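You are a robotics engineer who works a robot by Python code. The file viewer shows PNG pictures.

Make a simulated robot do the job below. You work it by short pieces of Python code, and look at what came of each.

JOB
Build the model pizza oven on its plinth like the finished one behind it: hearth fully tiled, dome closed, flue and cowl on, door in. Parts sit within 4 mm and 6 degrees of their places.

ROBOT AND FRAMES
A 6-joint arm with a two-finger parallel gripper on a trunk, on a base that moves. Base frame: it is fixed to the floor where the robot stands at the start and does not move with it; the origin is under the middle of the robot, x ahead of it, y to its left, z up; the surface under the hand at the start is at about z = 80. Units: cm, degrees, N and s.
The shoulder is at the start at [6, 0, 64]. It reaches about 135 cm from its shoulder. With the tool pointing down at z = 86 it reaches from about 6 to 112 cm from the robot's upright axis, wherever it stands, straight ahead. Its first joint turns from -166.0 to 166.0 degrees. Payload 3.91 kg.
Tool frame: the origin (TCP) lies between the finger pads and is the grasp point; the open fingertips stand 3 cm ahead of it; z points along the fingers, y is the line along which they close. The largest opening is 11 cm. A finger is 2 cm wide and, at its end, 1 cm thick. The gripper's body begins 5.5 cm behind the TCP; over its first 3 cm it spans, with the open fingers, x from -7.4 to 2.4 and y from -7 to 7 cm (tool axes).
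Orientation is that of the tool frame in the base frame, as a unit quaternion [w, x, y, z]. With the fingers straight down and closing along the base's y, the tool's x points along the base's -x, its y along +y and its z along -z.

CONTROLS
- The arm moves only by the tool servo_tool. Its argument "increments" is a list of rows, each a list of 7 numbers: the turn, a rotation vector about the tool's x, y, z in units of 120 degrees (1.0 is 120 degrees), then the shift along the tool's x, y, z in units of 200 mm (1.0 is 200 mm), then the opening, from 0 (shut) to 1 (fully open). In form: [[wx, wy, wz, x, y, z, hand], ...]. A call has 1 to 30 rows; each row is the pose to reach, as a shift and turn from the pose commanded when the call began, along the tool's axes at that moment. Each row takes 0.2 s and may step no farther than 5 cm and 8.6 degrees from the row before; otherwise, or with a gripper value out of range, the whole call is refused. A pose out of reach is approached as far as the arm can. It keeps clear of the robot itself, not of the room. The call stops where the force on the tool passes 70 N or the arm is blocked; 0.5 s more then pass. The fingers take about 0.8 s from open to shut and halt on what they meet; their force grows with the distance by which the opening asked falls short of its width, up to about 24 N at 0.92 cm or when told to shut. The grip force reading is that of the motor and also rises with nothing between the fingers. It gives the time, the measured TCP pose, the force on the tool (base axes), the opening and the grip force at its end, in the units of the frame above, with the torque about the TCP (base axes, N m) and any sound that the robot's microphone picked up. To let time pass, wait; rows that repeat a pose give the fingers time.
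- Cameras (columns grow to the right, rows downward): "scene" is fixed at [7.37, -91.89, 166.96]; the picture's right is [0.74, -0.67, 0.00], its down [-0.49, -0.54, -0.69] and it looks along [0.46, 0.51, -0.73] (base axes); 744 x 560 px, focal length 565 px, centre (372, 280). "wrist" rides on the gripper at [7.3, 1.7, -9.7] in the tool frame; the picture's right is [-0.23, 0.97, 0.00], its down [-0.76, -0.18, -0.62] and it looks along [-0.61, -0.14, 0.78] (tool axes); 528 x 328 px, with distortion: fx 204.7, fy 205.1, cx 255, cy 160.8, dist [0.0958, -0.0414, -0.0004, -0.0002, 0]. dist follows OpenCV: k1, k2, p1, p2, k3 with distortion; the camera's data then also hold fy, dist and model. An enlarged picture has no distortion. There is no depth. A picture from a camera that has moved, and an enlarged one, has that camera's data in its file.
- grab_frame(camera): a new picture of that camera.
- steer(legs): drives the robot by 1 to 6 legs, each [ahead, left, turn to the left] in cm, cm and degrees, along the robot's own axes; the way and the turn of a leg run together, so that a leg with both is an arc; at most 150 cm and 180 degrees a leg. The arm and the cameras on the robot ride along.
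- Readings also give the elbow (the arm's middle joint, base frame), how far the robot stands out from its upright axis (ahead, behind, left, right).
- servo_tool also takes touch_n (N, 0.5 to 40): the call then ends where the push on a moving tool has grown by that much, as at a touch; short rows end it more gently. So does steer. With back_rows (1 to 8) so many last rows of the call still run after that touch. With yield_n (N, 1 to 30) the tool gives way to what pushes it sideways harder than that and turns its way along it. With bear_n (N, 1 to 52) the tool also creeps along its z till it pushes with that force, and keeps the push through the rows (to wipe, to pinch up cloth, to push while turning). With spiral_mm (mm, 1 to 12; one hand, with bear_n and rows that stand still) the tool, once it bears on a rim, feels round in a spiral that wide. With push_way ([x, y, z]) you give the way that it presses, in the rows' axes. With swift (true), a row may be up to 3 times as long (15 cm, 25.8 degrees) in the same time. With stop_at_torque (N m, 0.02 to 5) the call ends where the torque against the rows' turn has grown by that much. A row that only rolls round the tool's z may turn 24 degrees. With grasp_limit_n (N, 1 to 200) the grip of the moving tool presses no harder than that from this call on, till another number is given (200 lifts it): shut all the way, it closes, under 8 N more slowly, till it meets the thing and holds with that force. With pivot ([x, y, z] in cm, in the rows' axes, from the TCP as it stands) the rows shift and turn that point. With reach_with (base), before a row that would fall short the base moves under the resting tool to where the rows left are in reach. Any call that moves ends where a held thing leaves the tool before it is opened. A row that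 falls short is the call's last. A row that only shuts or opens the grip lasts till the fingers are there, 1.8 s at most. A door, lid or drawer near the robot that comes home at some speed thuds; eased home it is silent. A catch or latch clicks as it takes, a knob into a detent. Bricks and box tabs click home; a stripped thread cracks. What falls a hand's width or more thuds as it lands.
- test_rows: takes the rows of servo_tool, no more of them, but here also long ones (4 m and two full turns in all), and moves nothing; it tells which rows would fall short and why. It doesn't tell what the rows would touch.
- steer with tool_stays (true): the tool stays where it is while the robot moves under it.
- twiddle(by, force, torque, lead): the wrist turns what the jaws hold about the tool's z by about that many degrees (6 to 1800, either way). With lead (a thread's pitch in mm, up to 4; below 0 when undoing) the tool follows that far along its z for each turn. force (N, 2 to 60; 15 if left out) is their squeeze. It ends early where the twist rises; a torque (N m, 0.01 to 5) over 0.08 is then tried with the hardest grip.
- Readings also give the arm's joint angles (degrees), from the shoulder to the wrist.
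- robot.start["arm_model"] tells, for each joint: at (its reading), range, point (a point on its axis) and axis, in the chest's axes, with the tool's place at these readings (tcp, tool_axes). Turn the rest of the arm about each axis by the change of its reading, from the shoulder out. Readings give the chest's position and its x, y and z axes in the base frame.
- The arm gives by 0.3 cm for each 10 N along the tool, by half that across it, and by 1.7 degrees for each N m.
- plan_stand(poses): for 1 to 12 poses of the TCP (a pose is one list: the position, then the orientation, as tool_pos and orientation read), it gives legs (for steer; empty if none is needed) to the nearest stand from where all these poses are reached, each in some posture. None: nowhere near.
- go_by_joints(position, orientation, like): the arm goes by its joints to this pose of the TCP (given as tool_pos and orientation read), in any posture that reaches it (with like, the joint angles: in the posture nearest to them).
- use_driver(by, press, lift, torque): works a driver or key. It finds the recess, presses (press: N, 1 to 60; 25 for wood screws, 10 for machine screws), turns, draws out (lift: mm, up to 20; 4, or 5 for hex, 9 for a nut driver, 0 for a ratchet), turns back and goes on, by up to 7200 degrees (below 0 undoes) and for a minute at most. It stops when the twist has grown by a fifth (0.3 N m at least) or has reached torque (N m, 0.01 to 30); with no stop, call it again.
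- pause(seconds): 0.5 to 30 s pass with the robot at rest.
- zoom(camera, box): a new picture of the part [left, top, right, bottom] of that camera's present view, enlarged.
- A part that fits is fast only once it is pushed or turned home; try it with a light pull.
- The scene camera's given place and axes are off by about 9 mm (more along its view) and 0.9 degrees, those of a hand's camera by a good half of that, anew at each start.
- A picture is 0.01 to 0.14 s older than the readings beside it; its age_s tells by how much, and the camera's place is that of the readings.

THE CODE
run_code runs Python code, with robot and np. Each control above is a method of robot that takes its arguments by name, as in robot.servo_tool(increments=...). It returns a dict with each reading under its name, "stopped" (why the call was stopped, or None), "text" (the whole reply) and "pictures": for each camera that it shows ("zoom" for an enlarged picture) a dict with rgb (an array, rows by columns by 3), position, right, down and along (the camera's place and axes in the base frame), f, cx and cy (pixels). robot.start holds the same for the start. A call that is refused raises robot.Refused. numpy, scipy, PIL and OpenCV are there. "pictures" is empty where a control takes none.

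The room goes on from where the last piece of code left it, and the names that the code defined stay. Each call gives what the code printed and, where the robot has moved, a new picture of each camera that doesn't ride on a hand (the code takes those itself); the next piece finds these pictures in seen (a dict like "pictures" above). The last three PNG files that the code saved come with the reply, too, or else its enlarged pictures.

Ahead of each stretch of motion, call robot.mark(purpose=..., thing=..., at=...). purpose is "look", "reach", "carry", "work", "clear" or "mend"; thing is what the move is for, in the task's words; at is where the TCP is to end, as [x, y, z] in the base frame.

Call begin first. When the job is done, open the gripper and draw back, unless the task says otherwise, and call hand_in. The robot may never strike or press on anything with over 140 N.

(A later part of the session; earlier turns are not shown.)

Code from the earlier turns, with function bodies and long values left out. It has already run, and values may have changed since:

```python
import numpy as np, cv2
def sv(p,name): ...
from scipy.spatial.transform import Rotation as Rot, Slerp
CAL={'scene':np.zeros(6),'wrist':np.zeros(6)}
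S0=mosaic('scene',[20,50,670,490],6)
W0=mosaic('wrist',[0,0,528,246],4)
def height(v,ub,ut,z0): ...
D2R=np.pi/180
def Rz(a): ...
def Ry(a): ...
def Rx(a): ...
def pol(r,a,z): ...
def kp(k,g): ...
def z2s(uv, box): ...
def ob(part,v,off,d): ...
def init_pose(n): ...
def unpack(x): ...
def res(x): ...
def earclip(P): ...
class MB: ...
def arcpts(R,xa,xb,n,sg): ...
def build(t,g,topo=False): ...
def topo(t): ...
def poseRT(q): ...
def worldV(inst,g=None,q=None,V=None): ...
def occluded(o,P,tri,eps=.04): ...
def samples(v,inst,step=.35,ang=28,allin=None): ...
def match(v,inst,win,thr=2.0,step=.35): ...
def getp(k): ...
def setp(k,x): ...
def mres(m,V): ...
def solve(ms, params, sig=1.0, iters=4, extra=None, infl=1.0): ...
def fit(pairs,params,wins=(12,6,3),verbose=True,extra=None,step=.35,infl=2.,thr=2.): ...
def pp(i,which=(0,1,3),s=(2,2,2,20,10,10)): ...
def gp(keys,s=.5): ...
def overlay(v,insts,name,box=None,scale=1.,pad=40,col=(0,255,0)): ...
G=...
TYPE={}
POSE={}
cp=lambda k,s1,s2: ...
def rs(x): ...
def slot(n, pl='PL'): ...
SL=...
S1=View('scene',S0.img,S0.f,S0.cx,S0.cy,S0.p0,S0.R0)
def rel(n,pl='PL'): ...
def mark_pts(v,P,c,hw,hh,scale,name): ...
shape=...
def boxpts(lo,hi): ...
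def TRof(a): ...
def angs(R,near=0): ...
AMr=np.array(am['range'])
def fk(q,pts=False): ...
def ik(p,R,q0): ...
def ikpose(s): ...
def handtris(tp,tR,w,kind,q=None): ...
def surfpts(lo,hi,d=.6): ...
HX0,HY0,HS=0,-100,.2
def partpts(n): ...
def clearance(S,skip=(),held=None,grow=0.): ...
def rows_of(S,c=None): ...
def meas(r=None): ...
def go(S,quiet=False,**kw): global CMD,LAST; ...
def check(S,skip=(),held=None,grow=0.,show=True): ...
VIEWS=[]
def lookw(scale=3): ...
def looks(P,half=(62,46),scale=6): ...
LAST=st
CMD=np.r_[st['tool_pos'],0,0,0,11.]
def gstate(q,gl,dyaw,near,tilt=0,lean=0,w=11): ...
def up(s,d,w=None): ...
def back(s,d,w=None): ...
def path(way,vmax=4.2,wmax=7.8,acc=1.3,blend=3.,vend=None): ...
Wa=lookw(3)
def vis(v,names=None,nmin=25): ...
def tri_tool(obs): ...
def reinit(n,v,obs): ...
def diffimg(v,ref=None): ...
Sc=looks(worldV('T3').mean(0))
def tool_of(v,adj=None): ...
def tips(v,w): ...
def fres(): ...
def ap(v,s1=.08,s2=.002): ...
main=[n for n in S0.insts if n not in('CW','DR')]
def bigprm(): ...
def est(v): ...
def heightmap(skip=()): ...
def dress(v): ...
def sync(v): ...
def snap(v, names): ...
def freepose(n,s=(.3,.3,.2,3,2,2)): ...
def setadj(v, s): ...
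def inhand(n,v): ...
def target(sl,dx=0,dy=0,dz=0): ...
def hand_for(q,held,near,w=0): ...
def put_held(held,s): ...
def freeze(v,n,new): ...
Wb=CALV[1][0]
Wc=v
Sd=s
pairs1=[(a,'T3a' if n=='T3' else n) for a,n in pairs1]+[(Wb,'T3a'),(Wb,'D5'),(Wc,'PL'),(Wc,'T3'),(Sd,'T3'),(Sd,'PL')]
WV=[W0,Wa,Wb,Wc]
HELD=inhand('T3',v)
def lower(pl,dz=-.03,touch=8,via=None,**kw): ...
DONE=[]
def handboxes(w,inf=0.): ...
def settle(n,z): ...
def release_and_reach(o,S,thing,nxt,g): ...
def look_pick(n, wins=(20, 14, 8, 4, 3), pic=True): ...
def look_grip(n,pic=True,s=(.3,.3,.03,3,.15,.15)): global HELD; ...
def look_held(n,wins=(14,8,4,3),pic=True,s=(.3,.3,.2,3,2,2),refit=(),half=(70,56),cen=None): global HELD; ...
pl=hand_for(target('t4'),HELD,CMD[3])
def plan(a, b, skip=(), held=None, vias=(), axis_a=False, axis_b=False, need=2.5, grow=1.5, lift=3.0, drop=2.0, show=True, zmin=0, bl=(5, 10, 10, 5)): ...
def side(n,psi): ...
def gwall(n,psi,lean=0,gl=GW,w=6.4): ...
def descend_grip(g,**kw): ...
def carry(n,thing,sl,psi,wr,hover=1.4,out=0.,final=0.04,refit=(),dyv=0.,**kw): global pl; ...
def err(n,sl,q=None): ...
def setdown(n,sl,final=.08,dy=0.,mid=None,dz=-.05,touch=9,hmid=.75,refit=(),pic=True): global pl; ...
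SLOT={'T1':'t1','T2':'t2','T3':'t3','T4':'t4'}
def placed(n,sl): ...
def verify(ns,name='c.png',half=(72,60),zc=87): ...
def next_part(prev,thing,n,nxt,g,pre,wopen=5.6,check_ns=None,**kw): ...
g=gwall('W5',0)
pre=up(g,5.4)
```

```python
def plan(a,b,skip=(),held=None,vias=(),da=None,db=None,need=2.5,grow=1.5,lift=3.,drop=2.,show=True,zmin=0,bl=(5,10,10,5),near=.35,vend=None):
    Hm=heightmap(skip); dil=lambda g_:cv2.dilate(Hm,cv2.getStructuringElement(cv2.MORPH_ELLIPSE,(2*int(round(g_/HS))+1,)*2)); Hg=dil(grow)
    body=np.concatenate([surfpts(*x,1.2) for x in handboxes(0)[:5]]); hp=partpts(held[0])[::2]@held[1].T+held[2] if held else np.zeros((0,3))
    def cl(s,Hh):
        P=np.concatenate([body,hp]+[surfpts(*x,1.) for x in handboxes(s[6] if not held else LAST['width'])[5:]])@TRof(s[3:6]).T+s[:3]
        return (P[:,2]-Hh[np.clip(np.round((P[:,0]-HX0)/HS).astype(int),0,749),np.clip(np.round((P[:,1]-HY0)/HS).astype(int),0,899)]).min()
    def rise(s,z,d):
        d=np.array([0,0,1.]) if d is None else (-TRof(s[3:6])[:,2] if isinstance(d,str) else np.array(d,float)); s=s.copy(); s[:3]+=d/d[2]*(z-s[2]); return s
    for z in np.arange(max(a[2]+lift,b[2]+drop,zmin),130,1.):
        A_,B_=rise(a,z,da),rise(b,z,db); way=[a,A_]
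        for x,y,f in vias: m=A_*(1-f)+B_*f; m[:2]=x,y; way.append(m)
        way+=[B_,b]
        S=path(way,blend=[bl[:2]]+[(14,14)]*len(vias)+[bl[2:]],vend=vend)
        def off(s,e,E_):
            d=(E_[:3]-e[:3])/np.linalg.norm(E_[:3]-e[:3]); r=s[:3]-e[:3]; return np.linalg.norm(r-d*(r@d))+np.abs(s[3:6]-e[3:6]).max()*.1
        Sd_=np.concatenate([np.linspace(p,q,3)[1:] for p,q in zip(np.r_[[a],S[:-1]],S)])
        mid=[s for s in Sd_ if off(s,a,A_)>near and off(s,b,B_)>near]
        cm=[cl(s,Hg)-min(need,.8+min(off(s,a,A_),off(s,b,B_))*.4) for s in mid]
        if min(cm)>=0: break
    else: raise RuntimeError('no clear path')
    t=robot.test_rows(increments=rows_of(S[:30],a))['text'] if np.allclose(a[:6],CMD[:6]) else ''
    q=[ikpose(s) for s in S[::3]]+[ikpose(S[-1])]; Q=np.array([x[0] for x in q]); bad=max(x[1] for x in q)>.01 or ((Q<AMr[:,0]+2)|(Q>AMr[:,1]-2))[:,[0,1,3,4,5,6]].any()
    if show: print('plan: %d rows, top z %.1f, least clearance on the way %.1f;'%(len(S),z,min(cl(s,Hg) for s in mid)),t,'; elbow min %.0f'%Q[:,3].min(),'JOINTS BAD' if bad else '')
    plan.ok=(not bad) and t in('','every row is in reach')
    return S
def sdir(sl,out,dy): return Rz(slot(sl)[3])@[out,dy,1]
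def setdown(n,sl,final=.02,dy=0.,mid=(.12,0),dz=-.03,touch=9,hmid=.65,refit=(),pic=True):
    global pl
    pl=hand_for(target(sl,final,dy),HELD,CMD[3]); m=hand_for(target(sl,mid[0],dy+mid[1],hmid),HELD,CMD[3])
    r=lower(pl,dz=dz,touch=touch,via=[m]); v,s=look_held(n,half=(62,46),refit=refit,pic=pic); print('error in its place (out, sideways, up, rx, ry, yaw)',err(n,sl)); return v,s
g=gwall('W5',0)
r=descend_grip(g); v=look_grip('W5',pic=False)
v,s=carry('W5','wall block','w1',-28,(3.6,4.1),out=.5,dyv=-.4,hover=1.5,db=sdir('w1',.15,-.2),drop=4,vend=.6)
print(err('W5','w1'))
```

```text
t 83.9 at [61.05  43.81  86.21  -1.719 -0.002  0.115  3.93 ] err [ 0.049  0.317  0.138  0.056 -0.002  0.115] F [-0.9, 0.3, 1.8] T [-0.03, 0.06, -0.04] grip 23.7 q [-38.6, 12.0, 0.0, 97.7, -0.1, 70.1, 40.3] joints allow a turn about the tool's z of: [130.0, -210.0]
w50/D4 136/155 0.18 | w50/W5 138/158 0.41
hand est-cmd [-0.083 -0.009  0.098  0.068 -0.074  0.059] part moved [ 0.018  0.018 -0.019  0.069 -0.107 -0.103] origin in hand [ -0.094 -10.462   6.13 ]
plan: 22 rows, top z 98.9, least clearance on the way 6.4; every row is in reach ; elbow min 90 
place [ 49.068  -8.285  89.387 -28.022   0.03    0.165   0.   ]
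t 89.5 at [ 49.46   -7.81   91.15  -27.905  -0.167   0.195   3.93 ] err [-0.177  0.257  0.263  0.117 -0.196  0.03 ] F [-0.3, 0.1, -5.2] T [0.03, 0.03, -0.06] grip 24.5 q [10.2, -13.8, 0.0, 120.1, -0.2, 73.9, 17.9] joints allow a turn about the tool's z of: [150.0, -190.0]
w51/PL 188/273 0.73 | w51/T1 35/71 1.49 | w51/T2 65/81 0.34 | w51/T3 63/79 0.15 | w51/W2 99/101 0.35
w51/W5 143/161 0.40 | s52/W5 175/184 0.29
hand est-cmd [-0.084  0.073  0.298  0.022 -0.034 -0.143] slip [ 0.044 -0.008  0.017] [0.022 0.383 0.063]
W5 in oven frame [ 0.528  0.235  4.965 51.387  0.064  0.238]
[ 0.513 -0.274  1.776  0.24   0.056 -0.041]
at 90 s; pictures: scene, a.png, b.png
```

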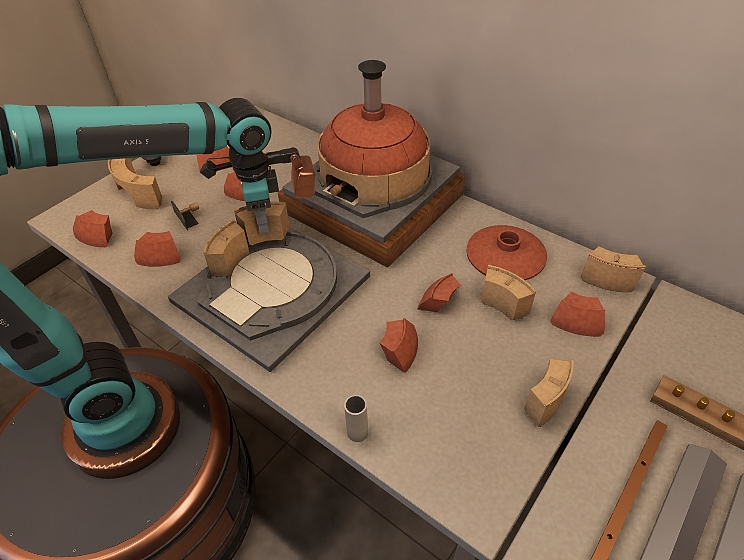

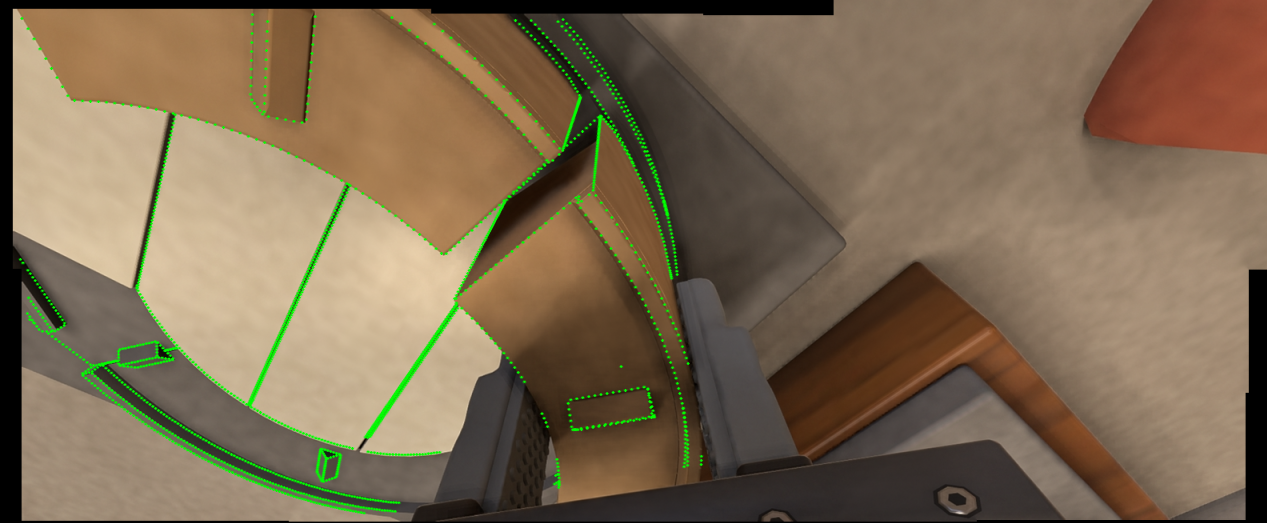

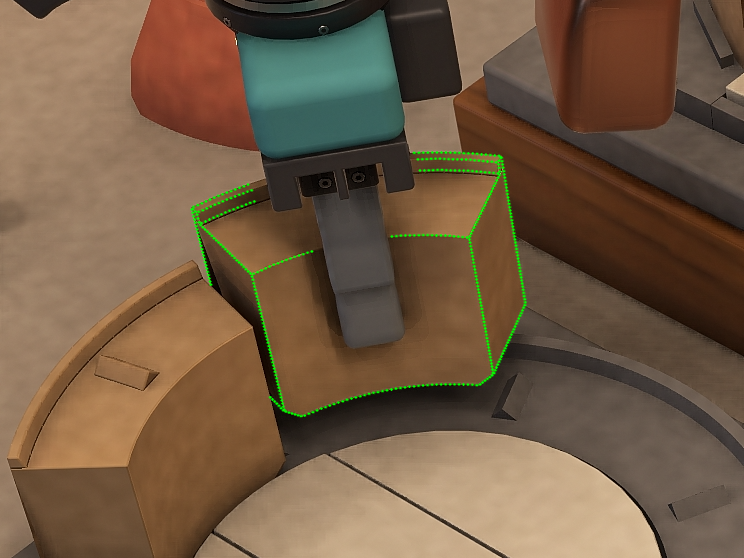

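```python
src=open('lib1.py').read()
src=src.replace("(g['rl'],g['hw']),","(g['rlb'],g['hw']),").replace("(g['pki'],pz),","(g['pkb'],pz),").replace("(g['dtl'],g['hd']),","(g['dtb'],g['hd']),")
open('lib1.py','w').write(src); exec(src)
G.update(rlb=11.85,pkb=12.55,dtb=8.8)
# refit shapes on the start pictures, with the parts where they stood then
now={n:POSE[n].copy() for n in POSE}
start0={'T1':[35.164,-50.692,10.5],'T2':[48.25,-63.7,-71.5],'T4':[71.3,12.06,55],'W2':[69.49,-68.06,116.9],'W5':[60.6,32.94,88.2]}
guess={'T1':(40.797,-49.531,100.592,(5.8,.4),90),'T2':(48.593,-64.503,18.531,(.555,.1),90),'T4':(71.628,12.355,55.1,(.4,0),0),'W2':(64.889,-59.004,26.967,(10.5,0),-90),'W5':(61.001,43.493,-1.775,(10.5,0),-90)}
for n,(x,y,ps,l,d) in guess.items():
    th=ps-d; p=np.array([x,y])-Rz(th)[:2,:2]@l; TYPE[n+'o']=TYPE[n]; POSE[n+'o']=np.r_[p,0,th,0,0]
ren=lambda n:n+'o' if n in guess else n
for x in(S0,W0,Wa,Wb,Sc): x.insts=[ren(n) for n in x.insts]
Wc.insts=['PL','T3b']; Sd.insts=['PL','T3b']; TYPE['T3b']='t3'; q=POSE['PL']; POSE['T3b']=np.r_[Rz(q[3])@[-.049,.264,4.473]+q[:3],q[3]-.041,-.08,.241]
pairs1=[(a,'T3b' if n=='T3' else ren(n)) for a,n in pairs1]
main=[ren(n) for n in main]; shape+=' rlb pkb dtb'
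fit([(S0,n) for n in main],gp('rlb pkb dtb rl pki dtl',.2)+sum([pp(n+'o') for n in guess],[]),wins=(6,4,3),verbose=False)
cur=[k for k in vis(v) if k=='PL' or k in DONE or k=='W5']
prs=pairs1+[(v,k) for k in cur]+[(s,k) for k in vis(s,cur)]
for _ in range(2): ms=fit(prs,bigprm()+pp('T3a')+freepose('T3b')+freepose('W5')+sum([pp(k,(0,1,3),(.1,.1,.1,.5)) for k in DONE],[])+sum([ap(x,.12,.002) for x in WV],[])+[(('a',v,i),None,.15 if i<3 else .003) for i in range(6)],wins=(5,3,3),extra=fres,verbose=_==1)
print(CAL); print({k:round(float(G[k]),2) for k in (shape+' fz fx fy').split()}); print(POSE['PL'])
for n in DONE: print(n,err(n,SLOT[n]))
print(err('W5','w1'),est(v)-CMD[:6])
overlay(v,cur,'a.png',box=[0,0,1584,654])
```

```text
S0/AR 392/395 0.13 | S0/D1 187/189 0.09 | S0/D2 173/174 0.11 | S0/D3 129/130 0.09 | S0/D4 124/130 0.10 | S0/D5 144/157 0.14 | S0/D6 152/160 0.09 | S0/D7 125/130 0.07 | S0/PL 1157/1197 0.10 | S0/T1o 134/136 0.18 | S0/T2o 168/191 0.24 | S0/T3o 132/133 0.43 | S0/T4o 87/87 0.15 | S0/W1 232/232 0.22 | S0/W2o 261/270 0.18 | S0/W3 268/272 0.24 | S0/W4 200/201 0.18 | S0/W5o 296/297 0.31 | S0/FL 128/131 0.13 | S0/CAP 327/328 0.11 | W0/PL 391/391 0.08 | W0/D1 130/131 0.08 | W0/D2 167/177 0.11 | W0/D5 96/104 0.20 | W0/T4o 114/115 0.12 | W0/T3o 84/94 0.48 | W0/W1 234/235 0.21 | W0/W2o 200/201 0.22 | W0/T2o 44/51 0.54 | W0/CAP 149/149 0.13 | S1/mPL 409/463 0.20 | w0/T3a 118/123 0.27 | w0/D4 126/128 0.12 | w0/D5 45/57 0.20 | s3/T3a 165/168 0.32 | w4/T3a 123/125 0.15 | w4/D5 79/96 0.17 | w6/PL 490/516 0.12 | w6/T3b 97/98 0.17 | s7/T3b 76/80 0.14 | s7/PL 829/870 0.11 | w51/PL 256/288 0.13 | w51/T1 67/67 0.83 | w51/T2 80/80 0.05 | w51/T3 79/79 0.07 | w51/W2 110/112 0.22 | w51/W5 162/177 0.29 | s52/PL 159/164 0.08 | s52/T1 63/64 0.22 | s52/T2 41/41 0.07 | s52/W2 201/203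 0.26 | s52/W5 175/183 0.20
{'scene': array([-0.096, -0.322, -0.338, -0.005, -0.019,  0.009]), 'wrist': array([-0.114, -0.127, -0.559,  0.005,  0.002, -0.003])}
{'zt': 80.09, 'ri': 8.59, 'ro': 12.44, 'hw': 6.96, 'aw': 25.55, 'aa': 51.25, 'hl': 0.49, 'rl': 12.09, 'ch': 0.6, 'cw': 0.61, 'wrw': 0.5, 'wrh': 0.52, 'wr0': 9.34, 'wr1': 11.32, 'dri': 7.86, 'dro': 11.72, 'dmo': 11.16, 'dmi': 7.08, 'dz1': 2.17, 'dso': 9.48, 'dto': 9.22, 'dtl': 8.97, 'dti': 5.68, 'hd': 4.46, 'hdl': 0.4, 'ad': 25.68, 'Rt': 8.34, 'ht': 1.51, 't1x': 3.26, 't2a': 3.09, 't2b': -1.97, 't3a': -2.06, 't3b': -7.12, 'thx': 2.83, 'thy': 4.41, 'hs': 1.96, 'pz': 3.15, 'pr': 8.58, 'pki': 12.77, 'pko': 13.27, 'hk': 0.6, 'pxa': -7.35, 'pya': 4.54, 'pxf': -13.76, 'pxi': -13.14, 'pyb': 7.48, 'kbl': 1.89, 'kb0': 12.51, 'kb1': 13.03, 'kba': 146.67, 'rw': 0.5, 'rh': 0.51, 'rib0': 9.37, 'rib1': 11.37, 'cR': 8.68, 'ce': 0.48, 'cco': 2.5, 'cz0': 2.78, 'cz1': 4.58, 'cci': 2.04, 'cs': 2.67, 'chole': 1.65, 'fi': 1.54, 'fo': 1.8, 'fh': 9.0, 'rlb': 11.89, 'pkb': 12.57, 'dtb': 8.83, 'fz': 3.0, 'fx': 0.98, 'fy': 0.07}
[ 44.225 -17.564   0.     10.559   0.      0.   ]
T3 [-0.031 -0.045  0.028  0.     0.    -0.08 ]
T1 [-0.058 -0.094  0.029  0.     0.    -0.244]
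T2 [-0.023 -0.014  0.032  0.     0.    -0.203]
T4 [-0.01   0.055  0.031  0.     0.    -0.047]
W2 [-0.02   0.023  0.022  0.     0.     0.021]
[ 0.511 -0.268  1.789  0.299  0.109 -0.081] [ 0.024  0.022 -0.021 -0.013 -0.105  0.234]
at 90 s; pictures: a.png
```

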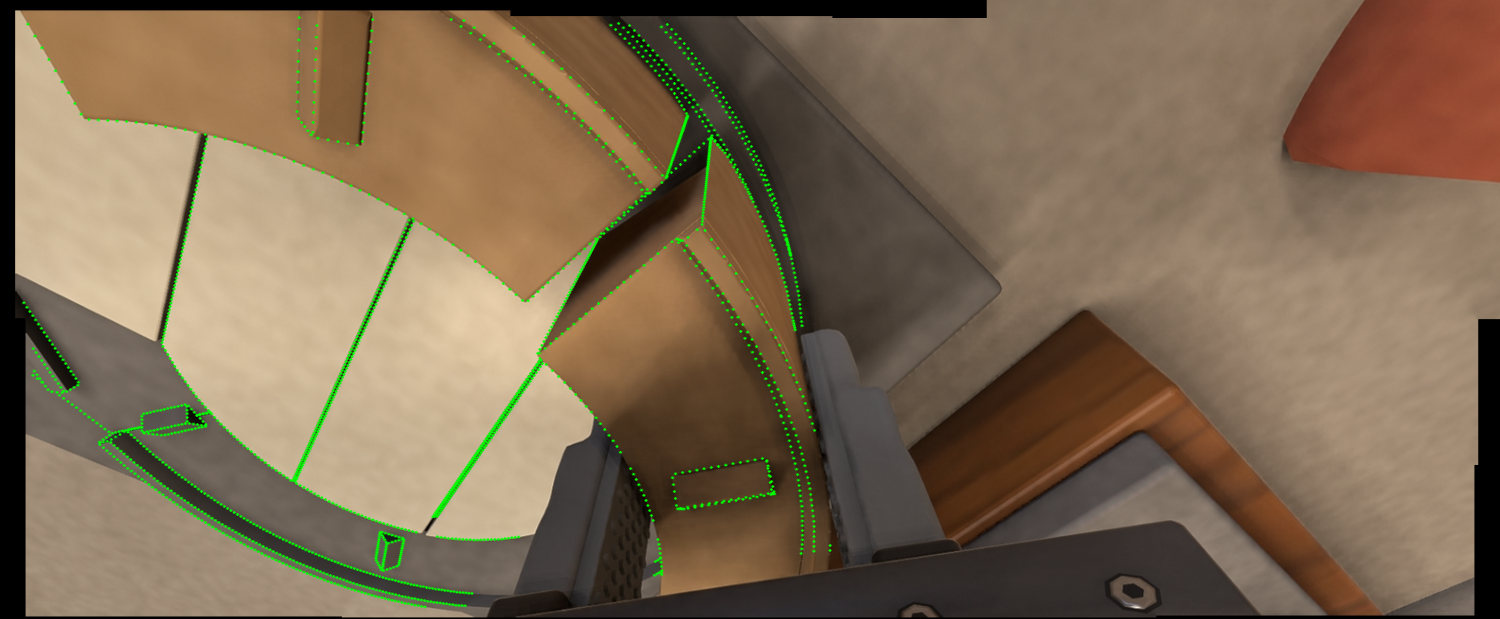

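```python
G.update(hs=1.98,pz=3.17,ht=1.5)
for n in DONE: settle(n,slot(SLOT[n])[2])
CMD[:6]=est(v); HELD=inhand('W5',v)
v,s=setdown('W5','w1',final=.04,mid=(.13,-.06),refit=['W2'])
```

```text
t 91.4 at [ 49.11   -8.17   89.38  -28.128  -0.167  -0.278   3.93 ] err [ 0.025  0.087  0.015 -0.197 -0.167 -0.235] F [-1.8, -2.2, -2.5] T [-0.12, 0.05, -0.04] grip 24.2 q [10.6, -14.0, 0.0, 122.1, -0.2, 71.5, 17.6] joints allow a turn about the tool's z of: [150.0, -190.0]
w53/PL 209/243 0.27 | w53/T1 42/43 0.74 | w53/T2 83/83 0.13 | w53/T3 75/75 0.36 | w53/W2 110/113 0.24 | s54/W2 223/228 0.28
w53/W5 139/152 0.27 | s54/W5 150/172 0.38
hand est-cmd [ 0.051  0.013  0.059 -0.167  0.004 -0.308] slip [ 0.024 -0.017 -0.032] [0.138 0.075 0.062]
W5 in oven frame [ 0.05   0.035  3.23  51.198 -0.228 -0.142]
   W2 [ -0.009  -0.02    3.17  102.881]
error in its place (out, sideways, up, rx, ry, yaw) [ 0.058 -0.06   0.035 -0.233  0.134 -0.23 ]
at 91 s; pictures: scene, a.png, b.png
```

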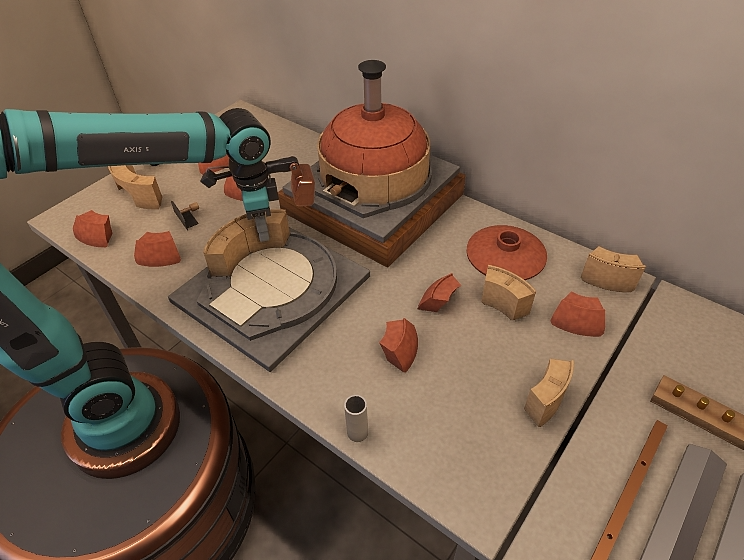

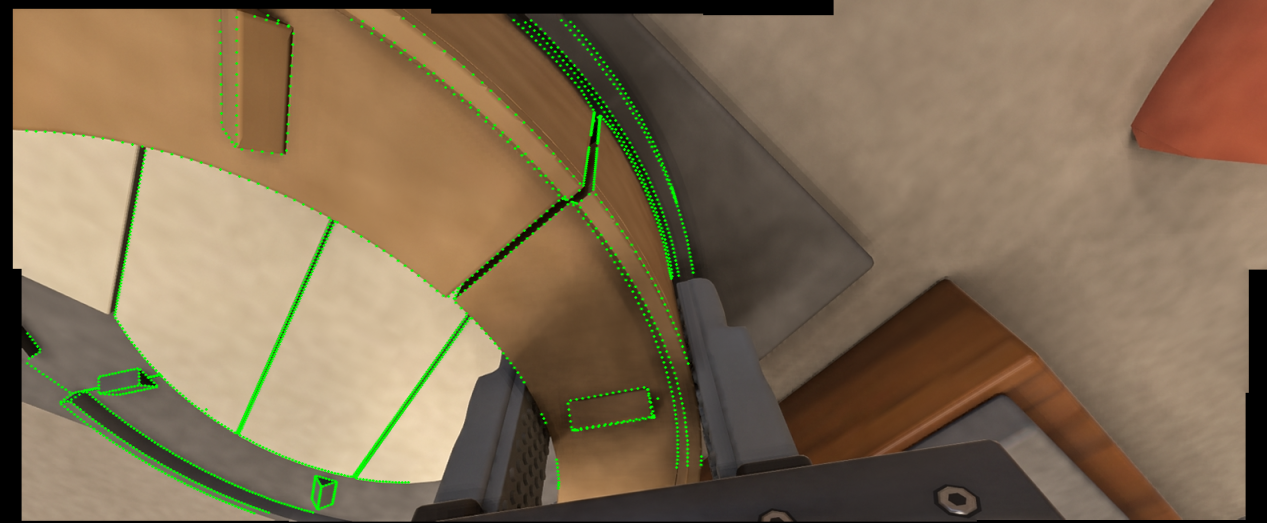

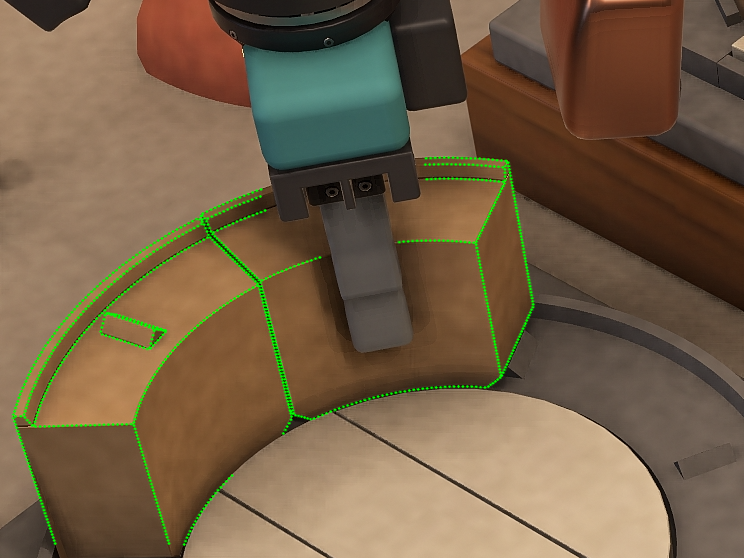

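```python
placed('W5','w1')
GA=[10.5,0,6.6]
g=gwall('AR',-88,gl=GA); pre=up(g,4.8)
v,s=next_part('W5','wall block','AR','door arch',g,pre,drop=3.5,lift=7,check_ns=['W2','W5'])
```

```text
grasp [ 35.846  31.921  86.686 -88.107   0.      0.      6.4  ] [[ 9.9  3.6 99. ]]
plan: 17 rows, top z 98.4, least clearance on the way 1.5; every row is in reach ; elbow min 116 
t 96.0 at [ 35.82   32.12   91.4   -87.893  -0.08    0.083   6.41 ] err [-0.026  0.199 -0.086  0.214 -0.08   0.083] F [0.4, 0.8, 0.2] T [0.03, 0.0, -0.02] grip 0.0 q [-47.1, -14.3, 0.0, 120.2, 0.1, 74.1, 135.0] joints allow a turn about the tool's z of: [30.0, -300.0]
w56/AR 248/258 0.19 | w56/D4 108/111 0.22 | w56/D5 39/39 0.34 | w56/D6 80/84 0.16
hand est-cmd [ 0.003 -0.114 -0.006  0.121 -0.049  0.106] part moved [ 0.003 -0.007  0.    -0.04   0.     0.   ]
   W2 w2 [-0.027  0.026 -0.003 -0.009]
   W5 w1 [ 0.041 -0.046 -0.    -0.259]
at 96 s; pictures: scene, a.png, b.png
```

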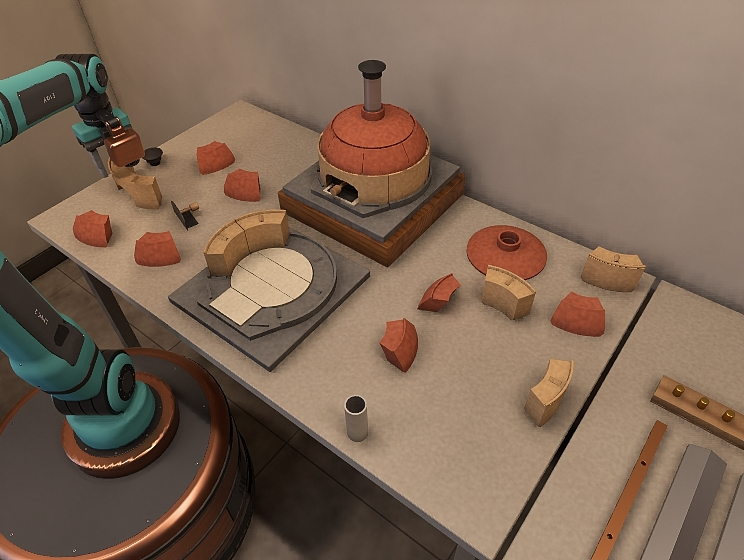

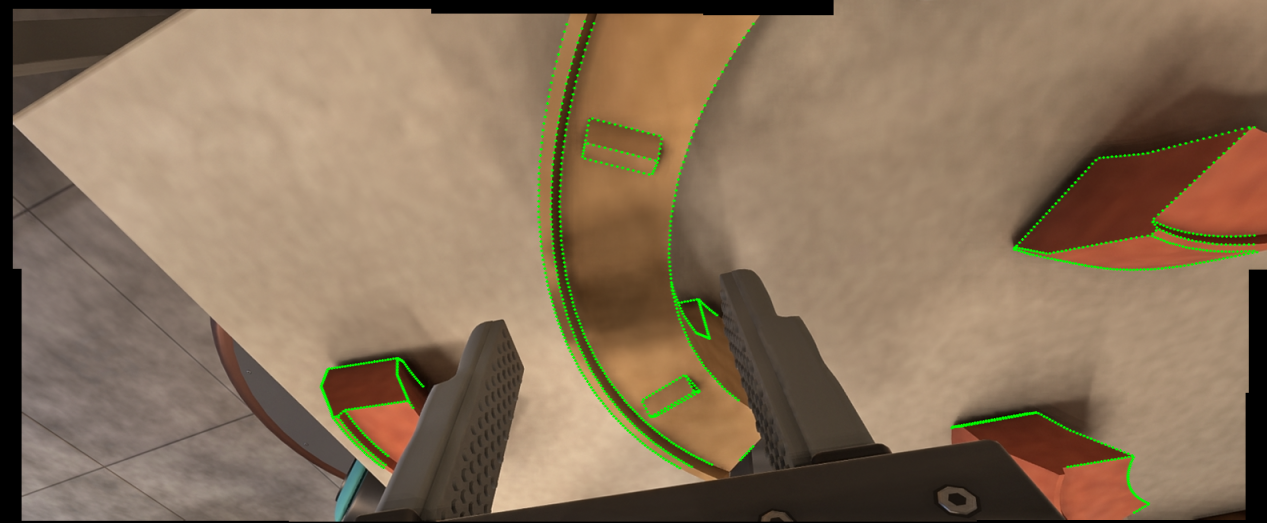

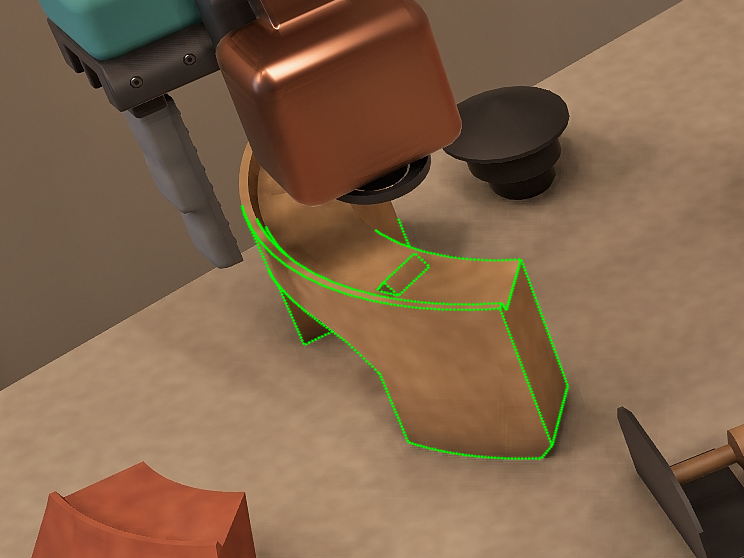

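```python
g=gwall('AR',-88,gl=GA)
r=descend_grip(g); v=look_grip('AR',pic=False)
v,s=carry('AR','door arch','arch',-80,(3.6,4.1),out=.6,dyv=.15,hover=1.5,db=sdir('arch',.25,.12),drop=4,vend=.6,refit=['W2'])
print(err('AR','arch'))
```

```text
t 98.6 at [ 35.88   32.16   86.52  -87.893  -0.245  -0.077   4.   ] err [ 0.031  0.238 -0.166  0.254 -0.245 -0.077] F [-0.4, 0.6, 1.0] T [0.03, 0.04, -0.02] grip 24.5 q [-47.2, -13.1, 0.0, 124.4, 0.2, 68.7, 135.1] joints allow a turn about the tool's z of: [30.0, -300.0]
w58/AR 126/133 0.25 | w58/D4 39/59 0.94 | w58/D6 62/74 0.12
hand est-cmd [-0.029 -0.026 -0.026  0.104 -0.18   0.011] part moved [-0.094 -0.006 -0.007 -0.09  -0.03  -0.001] origin in hand [ 0.002 10.457  6.548]
plan: 23 rows, top z 101.3, least clearance on the way 3.2; every row is in reach ; elbow min 116 
place [ 33.934 -19.525  89.837 -79.247  -0.18    0.041   0.   ]
t 104.2 at [ 33.35  -19.49   91.23  -79.289  -0.411  -0.043   3.99 ] err [-0.061  0.285 -0.107 -0.041 -0.231 -0.084] F [-0.1, -0.7, -6.1] T [-0.01, 0.1, 0.02] grip 24.0 q [35.4, -24.9, 0.0, 128.0, -0.3, 77.1, 43.9] joints allow a turn about the tool's z of: [120.0, -210.0]
w59/PL 209/219 0.17 | w59/T1 68/73 0.86 | w59/T2 90/90 0.17 | w59/T3 60/60 0.26
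w59/AR 114/129 0.32 | s60/AR 68/76 0.58
hand est-cmd [-0.029  0.189 -0.037 -0.099 -0.017 -0.227] slip [-0.029 -0.046  0.089] [ 0.491 -0.559 -0.35 ]
AR in oven frame [  -0.643   -0.032    4.541 -179.747   -0.866    0.352]
[ 0.642  0.072  1.454  0.786 -0.507  0.253]
at 104 s; pictures: scene, a.png, b.png
```

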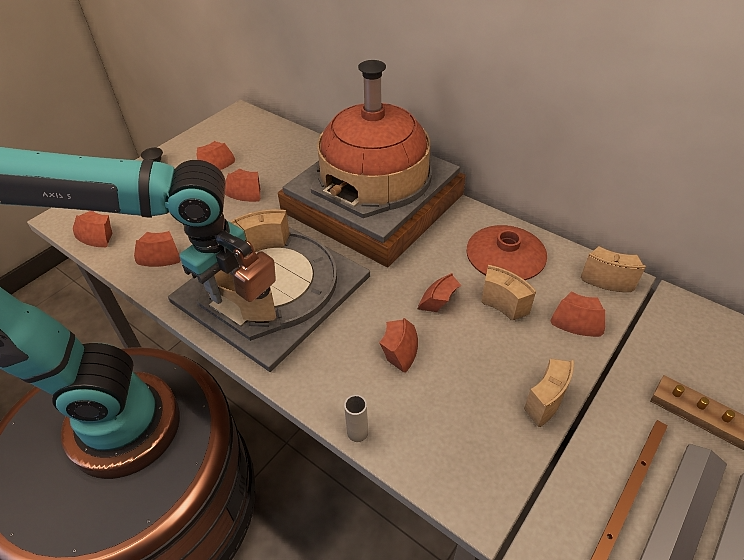

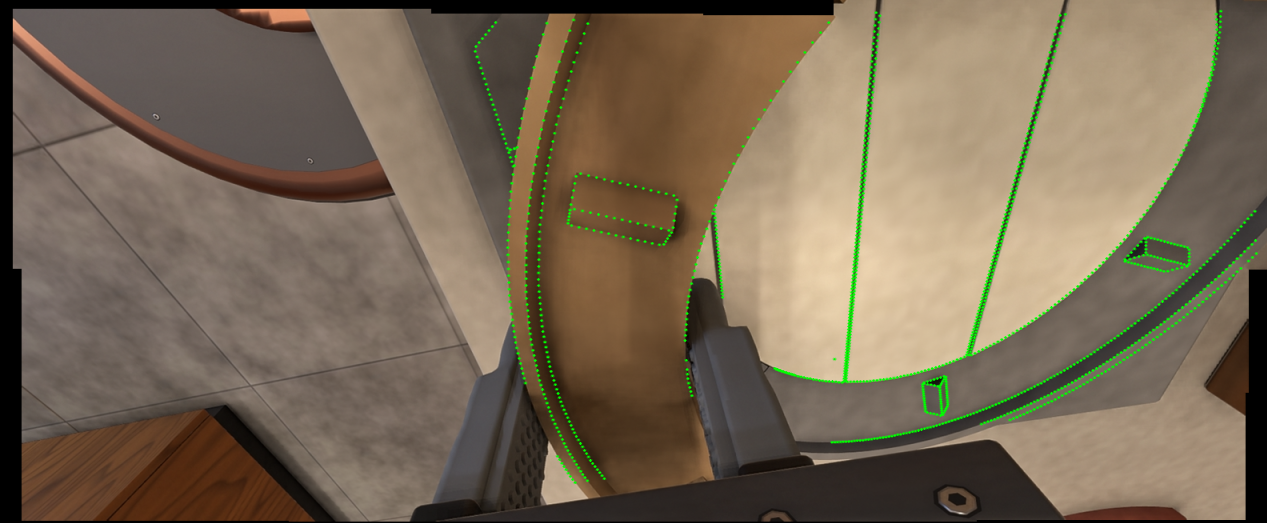

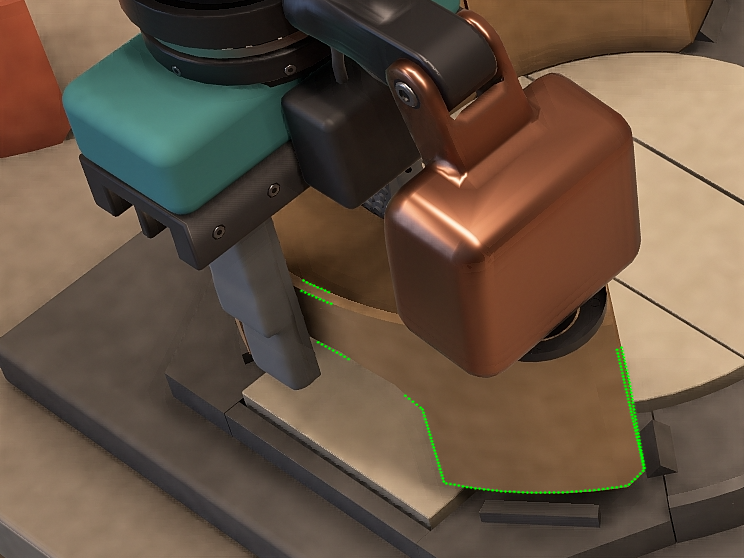

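```python
vg=VIEWS[58]; print(vg.name)
def inhand_only(n,vw,h,s=(.3,.3,.3,3,2,2)):
    keep=POSE[n].copy(); ins=vw.insts; vw.insts=[n]; put_held(h,est(vw)); ms=fit([(vw,n)],freepose(n,s),wins=(8,4,3)); out=inhand(n,vw); POSE[n]=keep; vw.insts=ins; return out
h1=inhand_only('AR',vg,HELD); h2=inhand_only('AR',v,HELD)
print(h1[2],h2[2],Rot.from_matrix(h2[1]@h1[1].T).as_rotvec()/D2R,Rot.from_matrix(HELD[1]@h2[1].T).as_rotvec()/D2R)
a=vg.img[:,550:1100].astype(float);b=v.img[:,550:1100].astype(float)
sv(np.hstack([a,b]).astype(np.uint8),'a.png')
overlay(s,['AR','PL','T4'],'b.png',box=[200,300,744,558],scale=2.2)
```

```text
w58
w58/AR 126/132 0.23
w59/AR 123/130 0.19
[ 0.008 10.437  6.577] [ 0.019 10.431  6.6  ] [ 0.071 -0.063 -0.114] [ 0.245 -0.534 -0.229]
at 104 s; pictures: a.png, b.png
```

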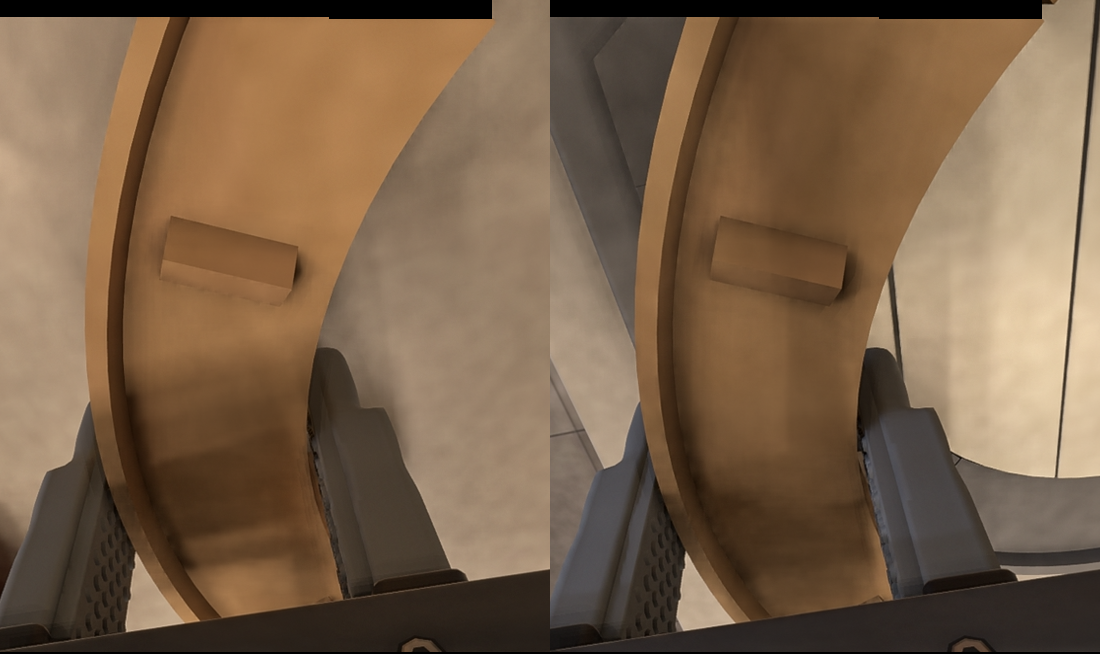

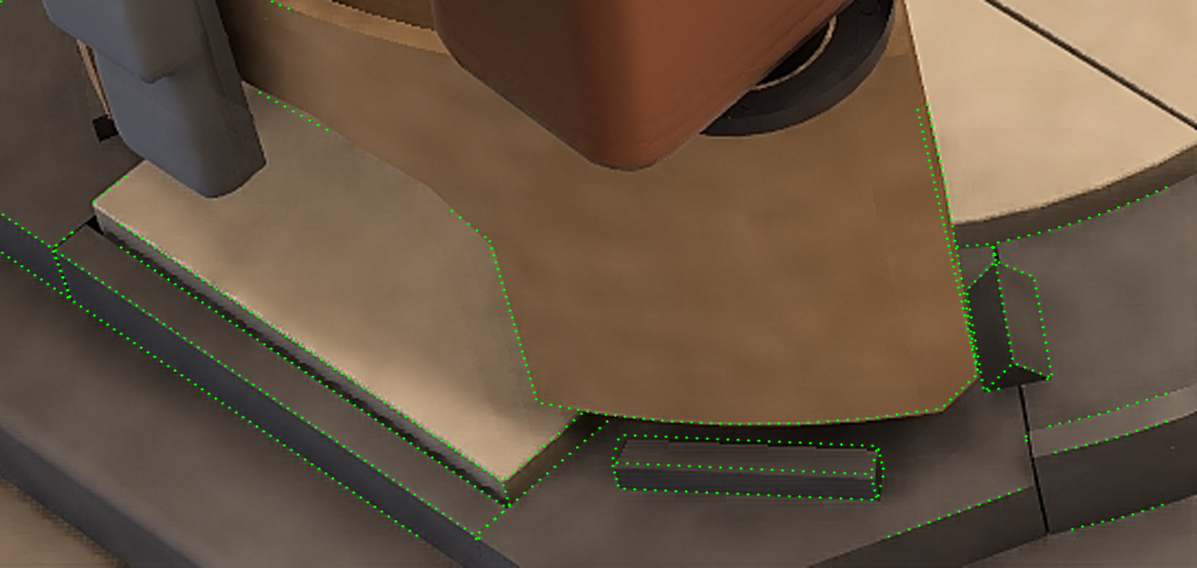

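```python
hg=('AR',h2[1]@h1[1].T,None)
# in-hand pose at the grip, with the arch level on the table
keep=POSE['AR'].copy(); put_held(h1,est(vg)); POSE['AR'][[2,4,5]]=0; ins=vg.insts; vg.insts=['AR']
fit([(vg,'AR')],freepose('AR',(.3,.3,.02,3,.05,.05)),wins=(6,3)); hg=inhand('AR',vg); vg.insts=ins
HELD=('AR',h2[1]@h1[1].T@hg[1],hg[2]+h2[2]-h1[2]); put_held(HELD,est(v)); print(err('AR','arch'))
TYPE['ARo']='arch'; POSE['ARo']=np.r_[np.array([35.849,31.922])-Rz(-178.147)[:2,:2]@[10.5,0],0,-178.147,0,0]
S0.insts=['ARo' if n=='AR' else n for n in S0.insts]; W0.insts=['ARo' if n=='AR' else n for n in W0.insts]
for n,t in SL: POSE['m'+n]=slot(n,'mPL')
fit([(s,'AR'),(v,'AR'),(S0,'ARo'),(S1,'march')],gp('ao ah0 ah1 aa',.2)+freepose('AR',(.04,.04,.04,.2,.1,.1))+pp('ARo')+pp('march',(0,1),(.03,.03)),wins=(6,4,3))
print({k:round(float(G[k]),3) for k in 'ao ah0 ah1 aa'.split()},err('AR','arch'))
overlay(s,['AR'],'b.png',box=[200,300,744,558],scale=2.2)
```

```text
w58/AR 127/133 0.27
[ 0.601 -0.009  1.451  0.265 -0.086  0.012]
s60/AR 60/77 0.68 | w59/AR 123/130 0.25 | S0/ARo 392/395 0.15 | S1/march 150/164 0.16
{'ao': 4.539, 'ah0': 3.513, 'ah1': 5.231, 'aa': 51.319} [ 0.6    0.011  1.44   0.336 -0.099  0.106]
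at 104 s; pictures: b.png
```

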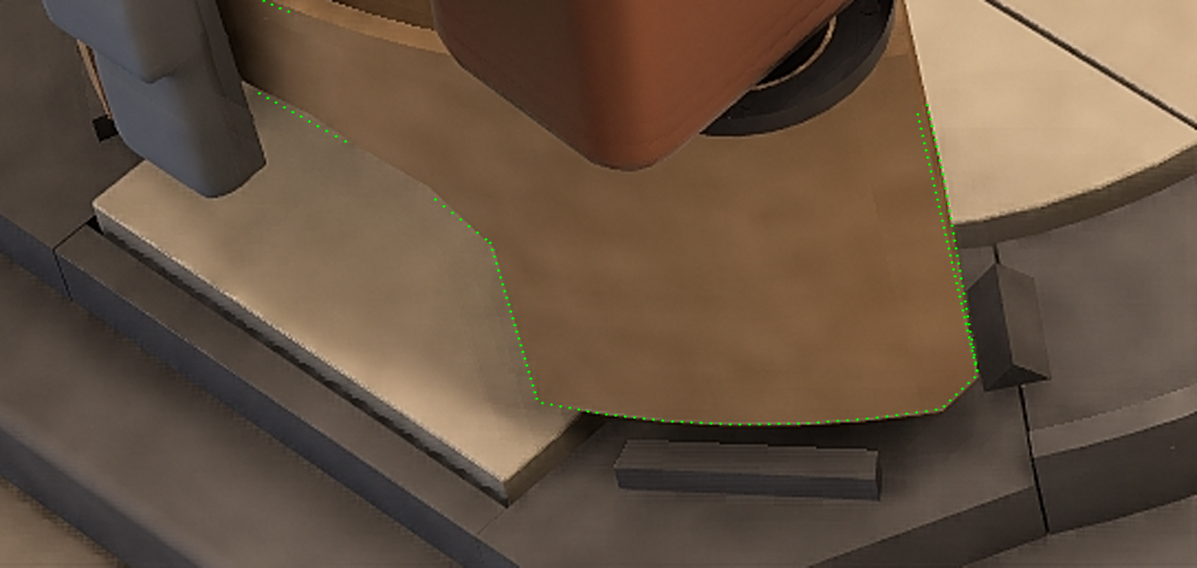

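```python
HELD=inhand('AR',v)
a=hand_for(target('arch',0.0,-.01,.78),HELD,CMD[3])
r=go(path([CMD,a],vmax=.4,acc=.2,vend=.08),touch_n=7)
v,s=look_held('AR',half=(62,46),s=(.04,.04,.04,.2,.1,.1),pic=False); e=err('AR','arch'); print(e)
if abs(e[0])<.12 and abs(e[1])<.12:
    v,s=setdown('AR','arch',final=0.,dy=-.01,mid=(0,0),hmid=.62,touch=8)
```

```text
t 105.8 at [ 33.81  -19.27   90.52  -79.287  -0.292   0.353   3.99 ] err [-0.154  0.224 -0.117  0.164 -0.194  0.204] F [0.2, 1.2, -6.0] T [-0.04, 0.12, 0.0] grip 23.5 q [34.9, -24.5, 0.0, 128.4, 0.1, 76.4, 44.3] joints allow a turn about the tool's z of: [120.0, -210.0]
w61/PL 158/185 0.22 | w61/T1 70/75 0.83 | w61/T2 92/92 0.18 | w61/T3 51/51 0.29
w61/AR 121/129 0.24 | s62/AR 56/74 0.57
hand est-cmd [-0.124  0.104 -0.007  0.09   0.101 -0.013] slip [-0.001 -0.006  0.001] [ 0.057 -0.022  0.016]
AR in oven frame [  -0.097    0.148    3.96  -179.926   -0.026   -0.05 ]
[ 0.097 -0.136  0.783  0.035  0.044  0.074]
at 106 s; pictures: scene, 619_zoom.png, 620_zoom.png, 621_zoom.png
```

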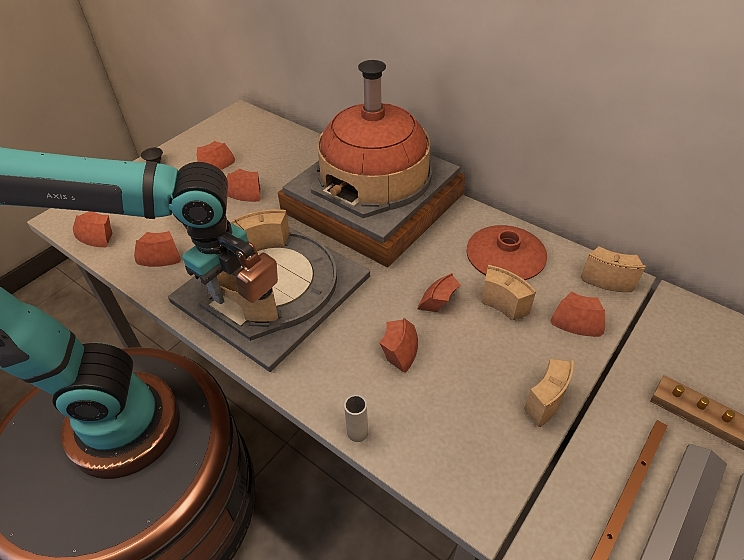

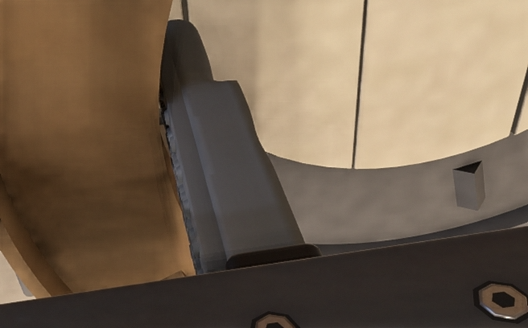

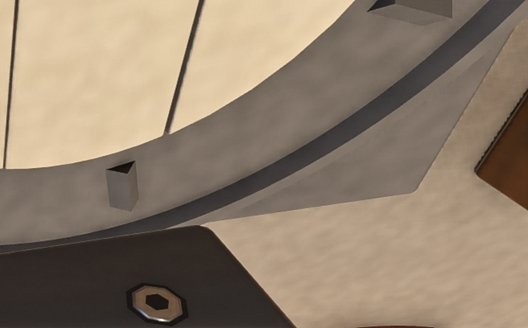

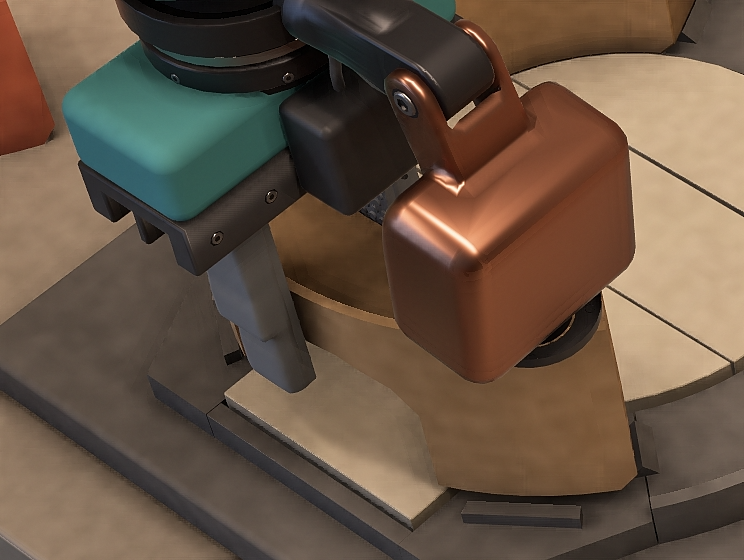

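```python
pl=hand_for(target('arch',-.01,0.),HELD,CMD[3]); pl[3:6]=CMD[3:6]
m=up(pl,.74)
r=go(np.r_[[m,up(m,-.04)],path([up(m,-.04),up(pl,-.03)],vmax=.25,acc=.1,vend=.06)],touch_n=8)
v,s=look_held('AR',half=(62,46),s=(.04,.04,.04,.2,.1,.1)); e=err('AR','arch'); print(e)
```

```text
STOPPED clock: 108.4
tool_pos: [34.04, -19.51, 89.93]
orientation: [-0.004, 0.637, 0.771, 0.0]
force: [-0.2, 0.0, -5.8]
torque: [-0.03, 0.1, 0.0]
width: 3.99
gripper_force: 24.2
joint angles: [34.9, -24.0, 0.0, 128.7, 0.0, 75.6, 44.3]
elbow: [-10.38, 11.41, 119.93]
joints allow a turn about the tool's z of: [120.0, -210.0]
robot x, y, heading: [-0.27, 0.36, -0.1]
stands out: [40.7, 30.5, 30.5, 32.1]
chest position: [6.08, -0.04, 63.9]
chest axes: [[1.0, 0.0001, -0.0012], [-0.0001, 1.0, 0.0001], [0.0012, -0.0001, 1.0]]
stopped in row 9: the force on the tool changed by as much as was asked; the commanded pose now lies on the row's line, as far along as the tool got
w63/PL 128/147 0.31 | w63/T1 68/74 0.90 | w63/T2 91/91 0.17 | w63/T3 50/54 0.32
w63/AR 120/129 0.25 | s64/AR 52/62 0.81
hand est-cmd [ 0.055 -0.107  0.158 -0.167  0.261 -0.131] slip [ 0.007 -0.017 -0.006] [0.146 0.171 0.059]
AR in oven frame [   0.091   -0.092    3.418 -179.916    0.193    0.174]
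[-0.091  0.105  0.27  -0.222 -0.135  0.084]
at 108 s; pictures: scene, a.png, b.png
```

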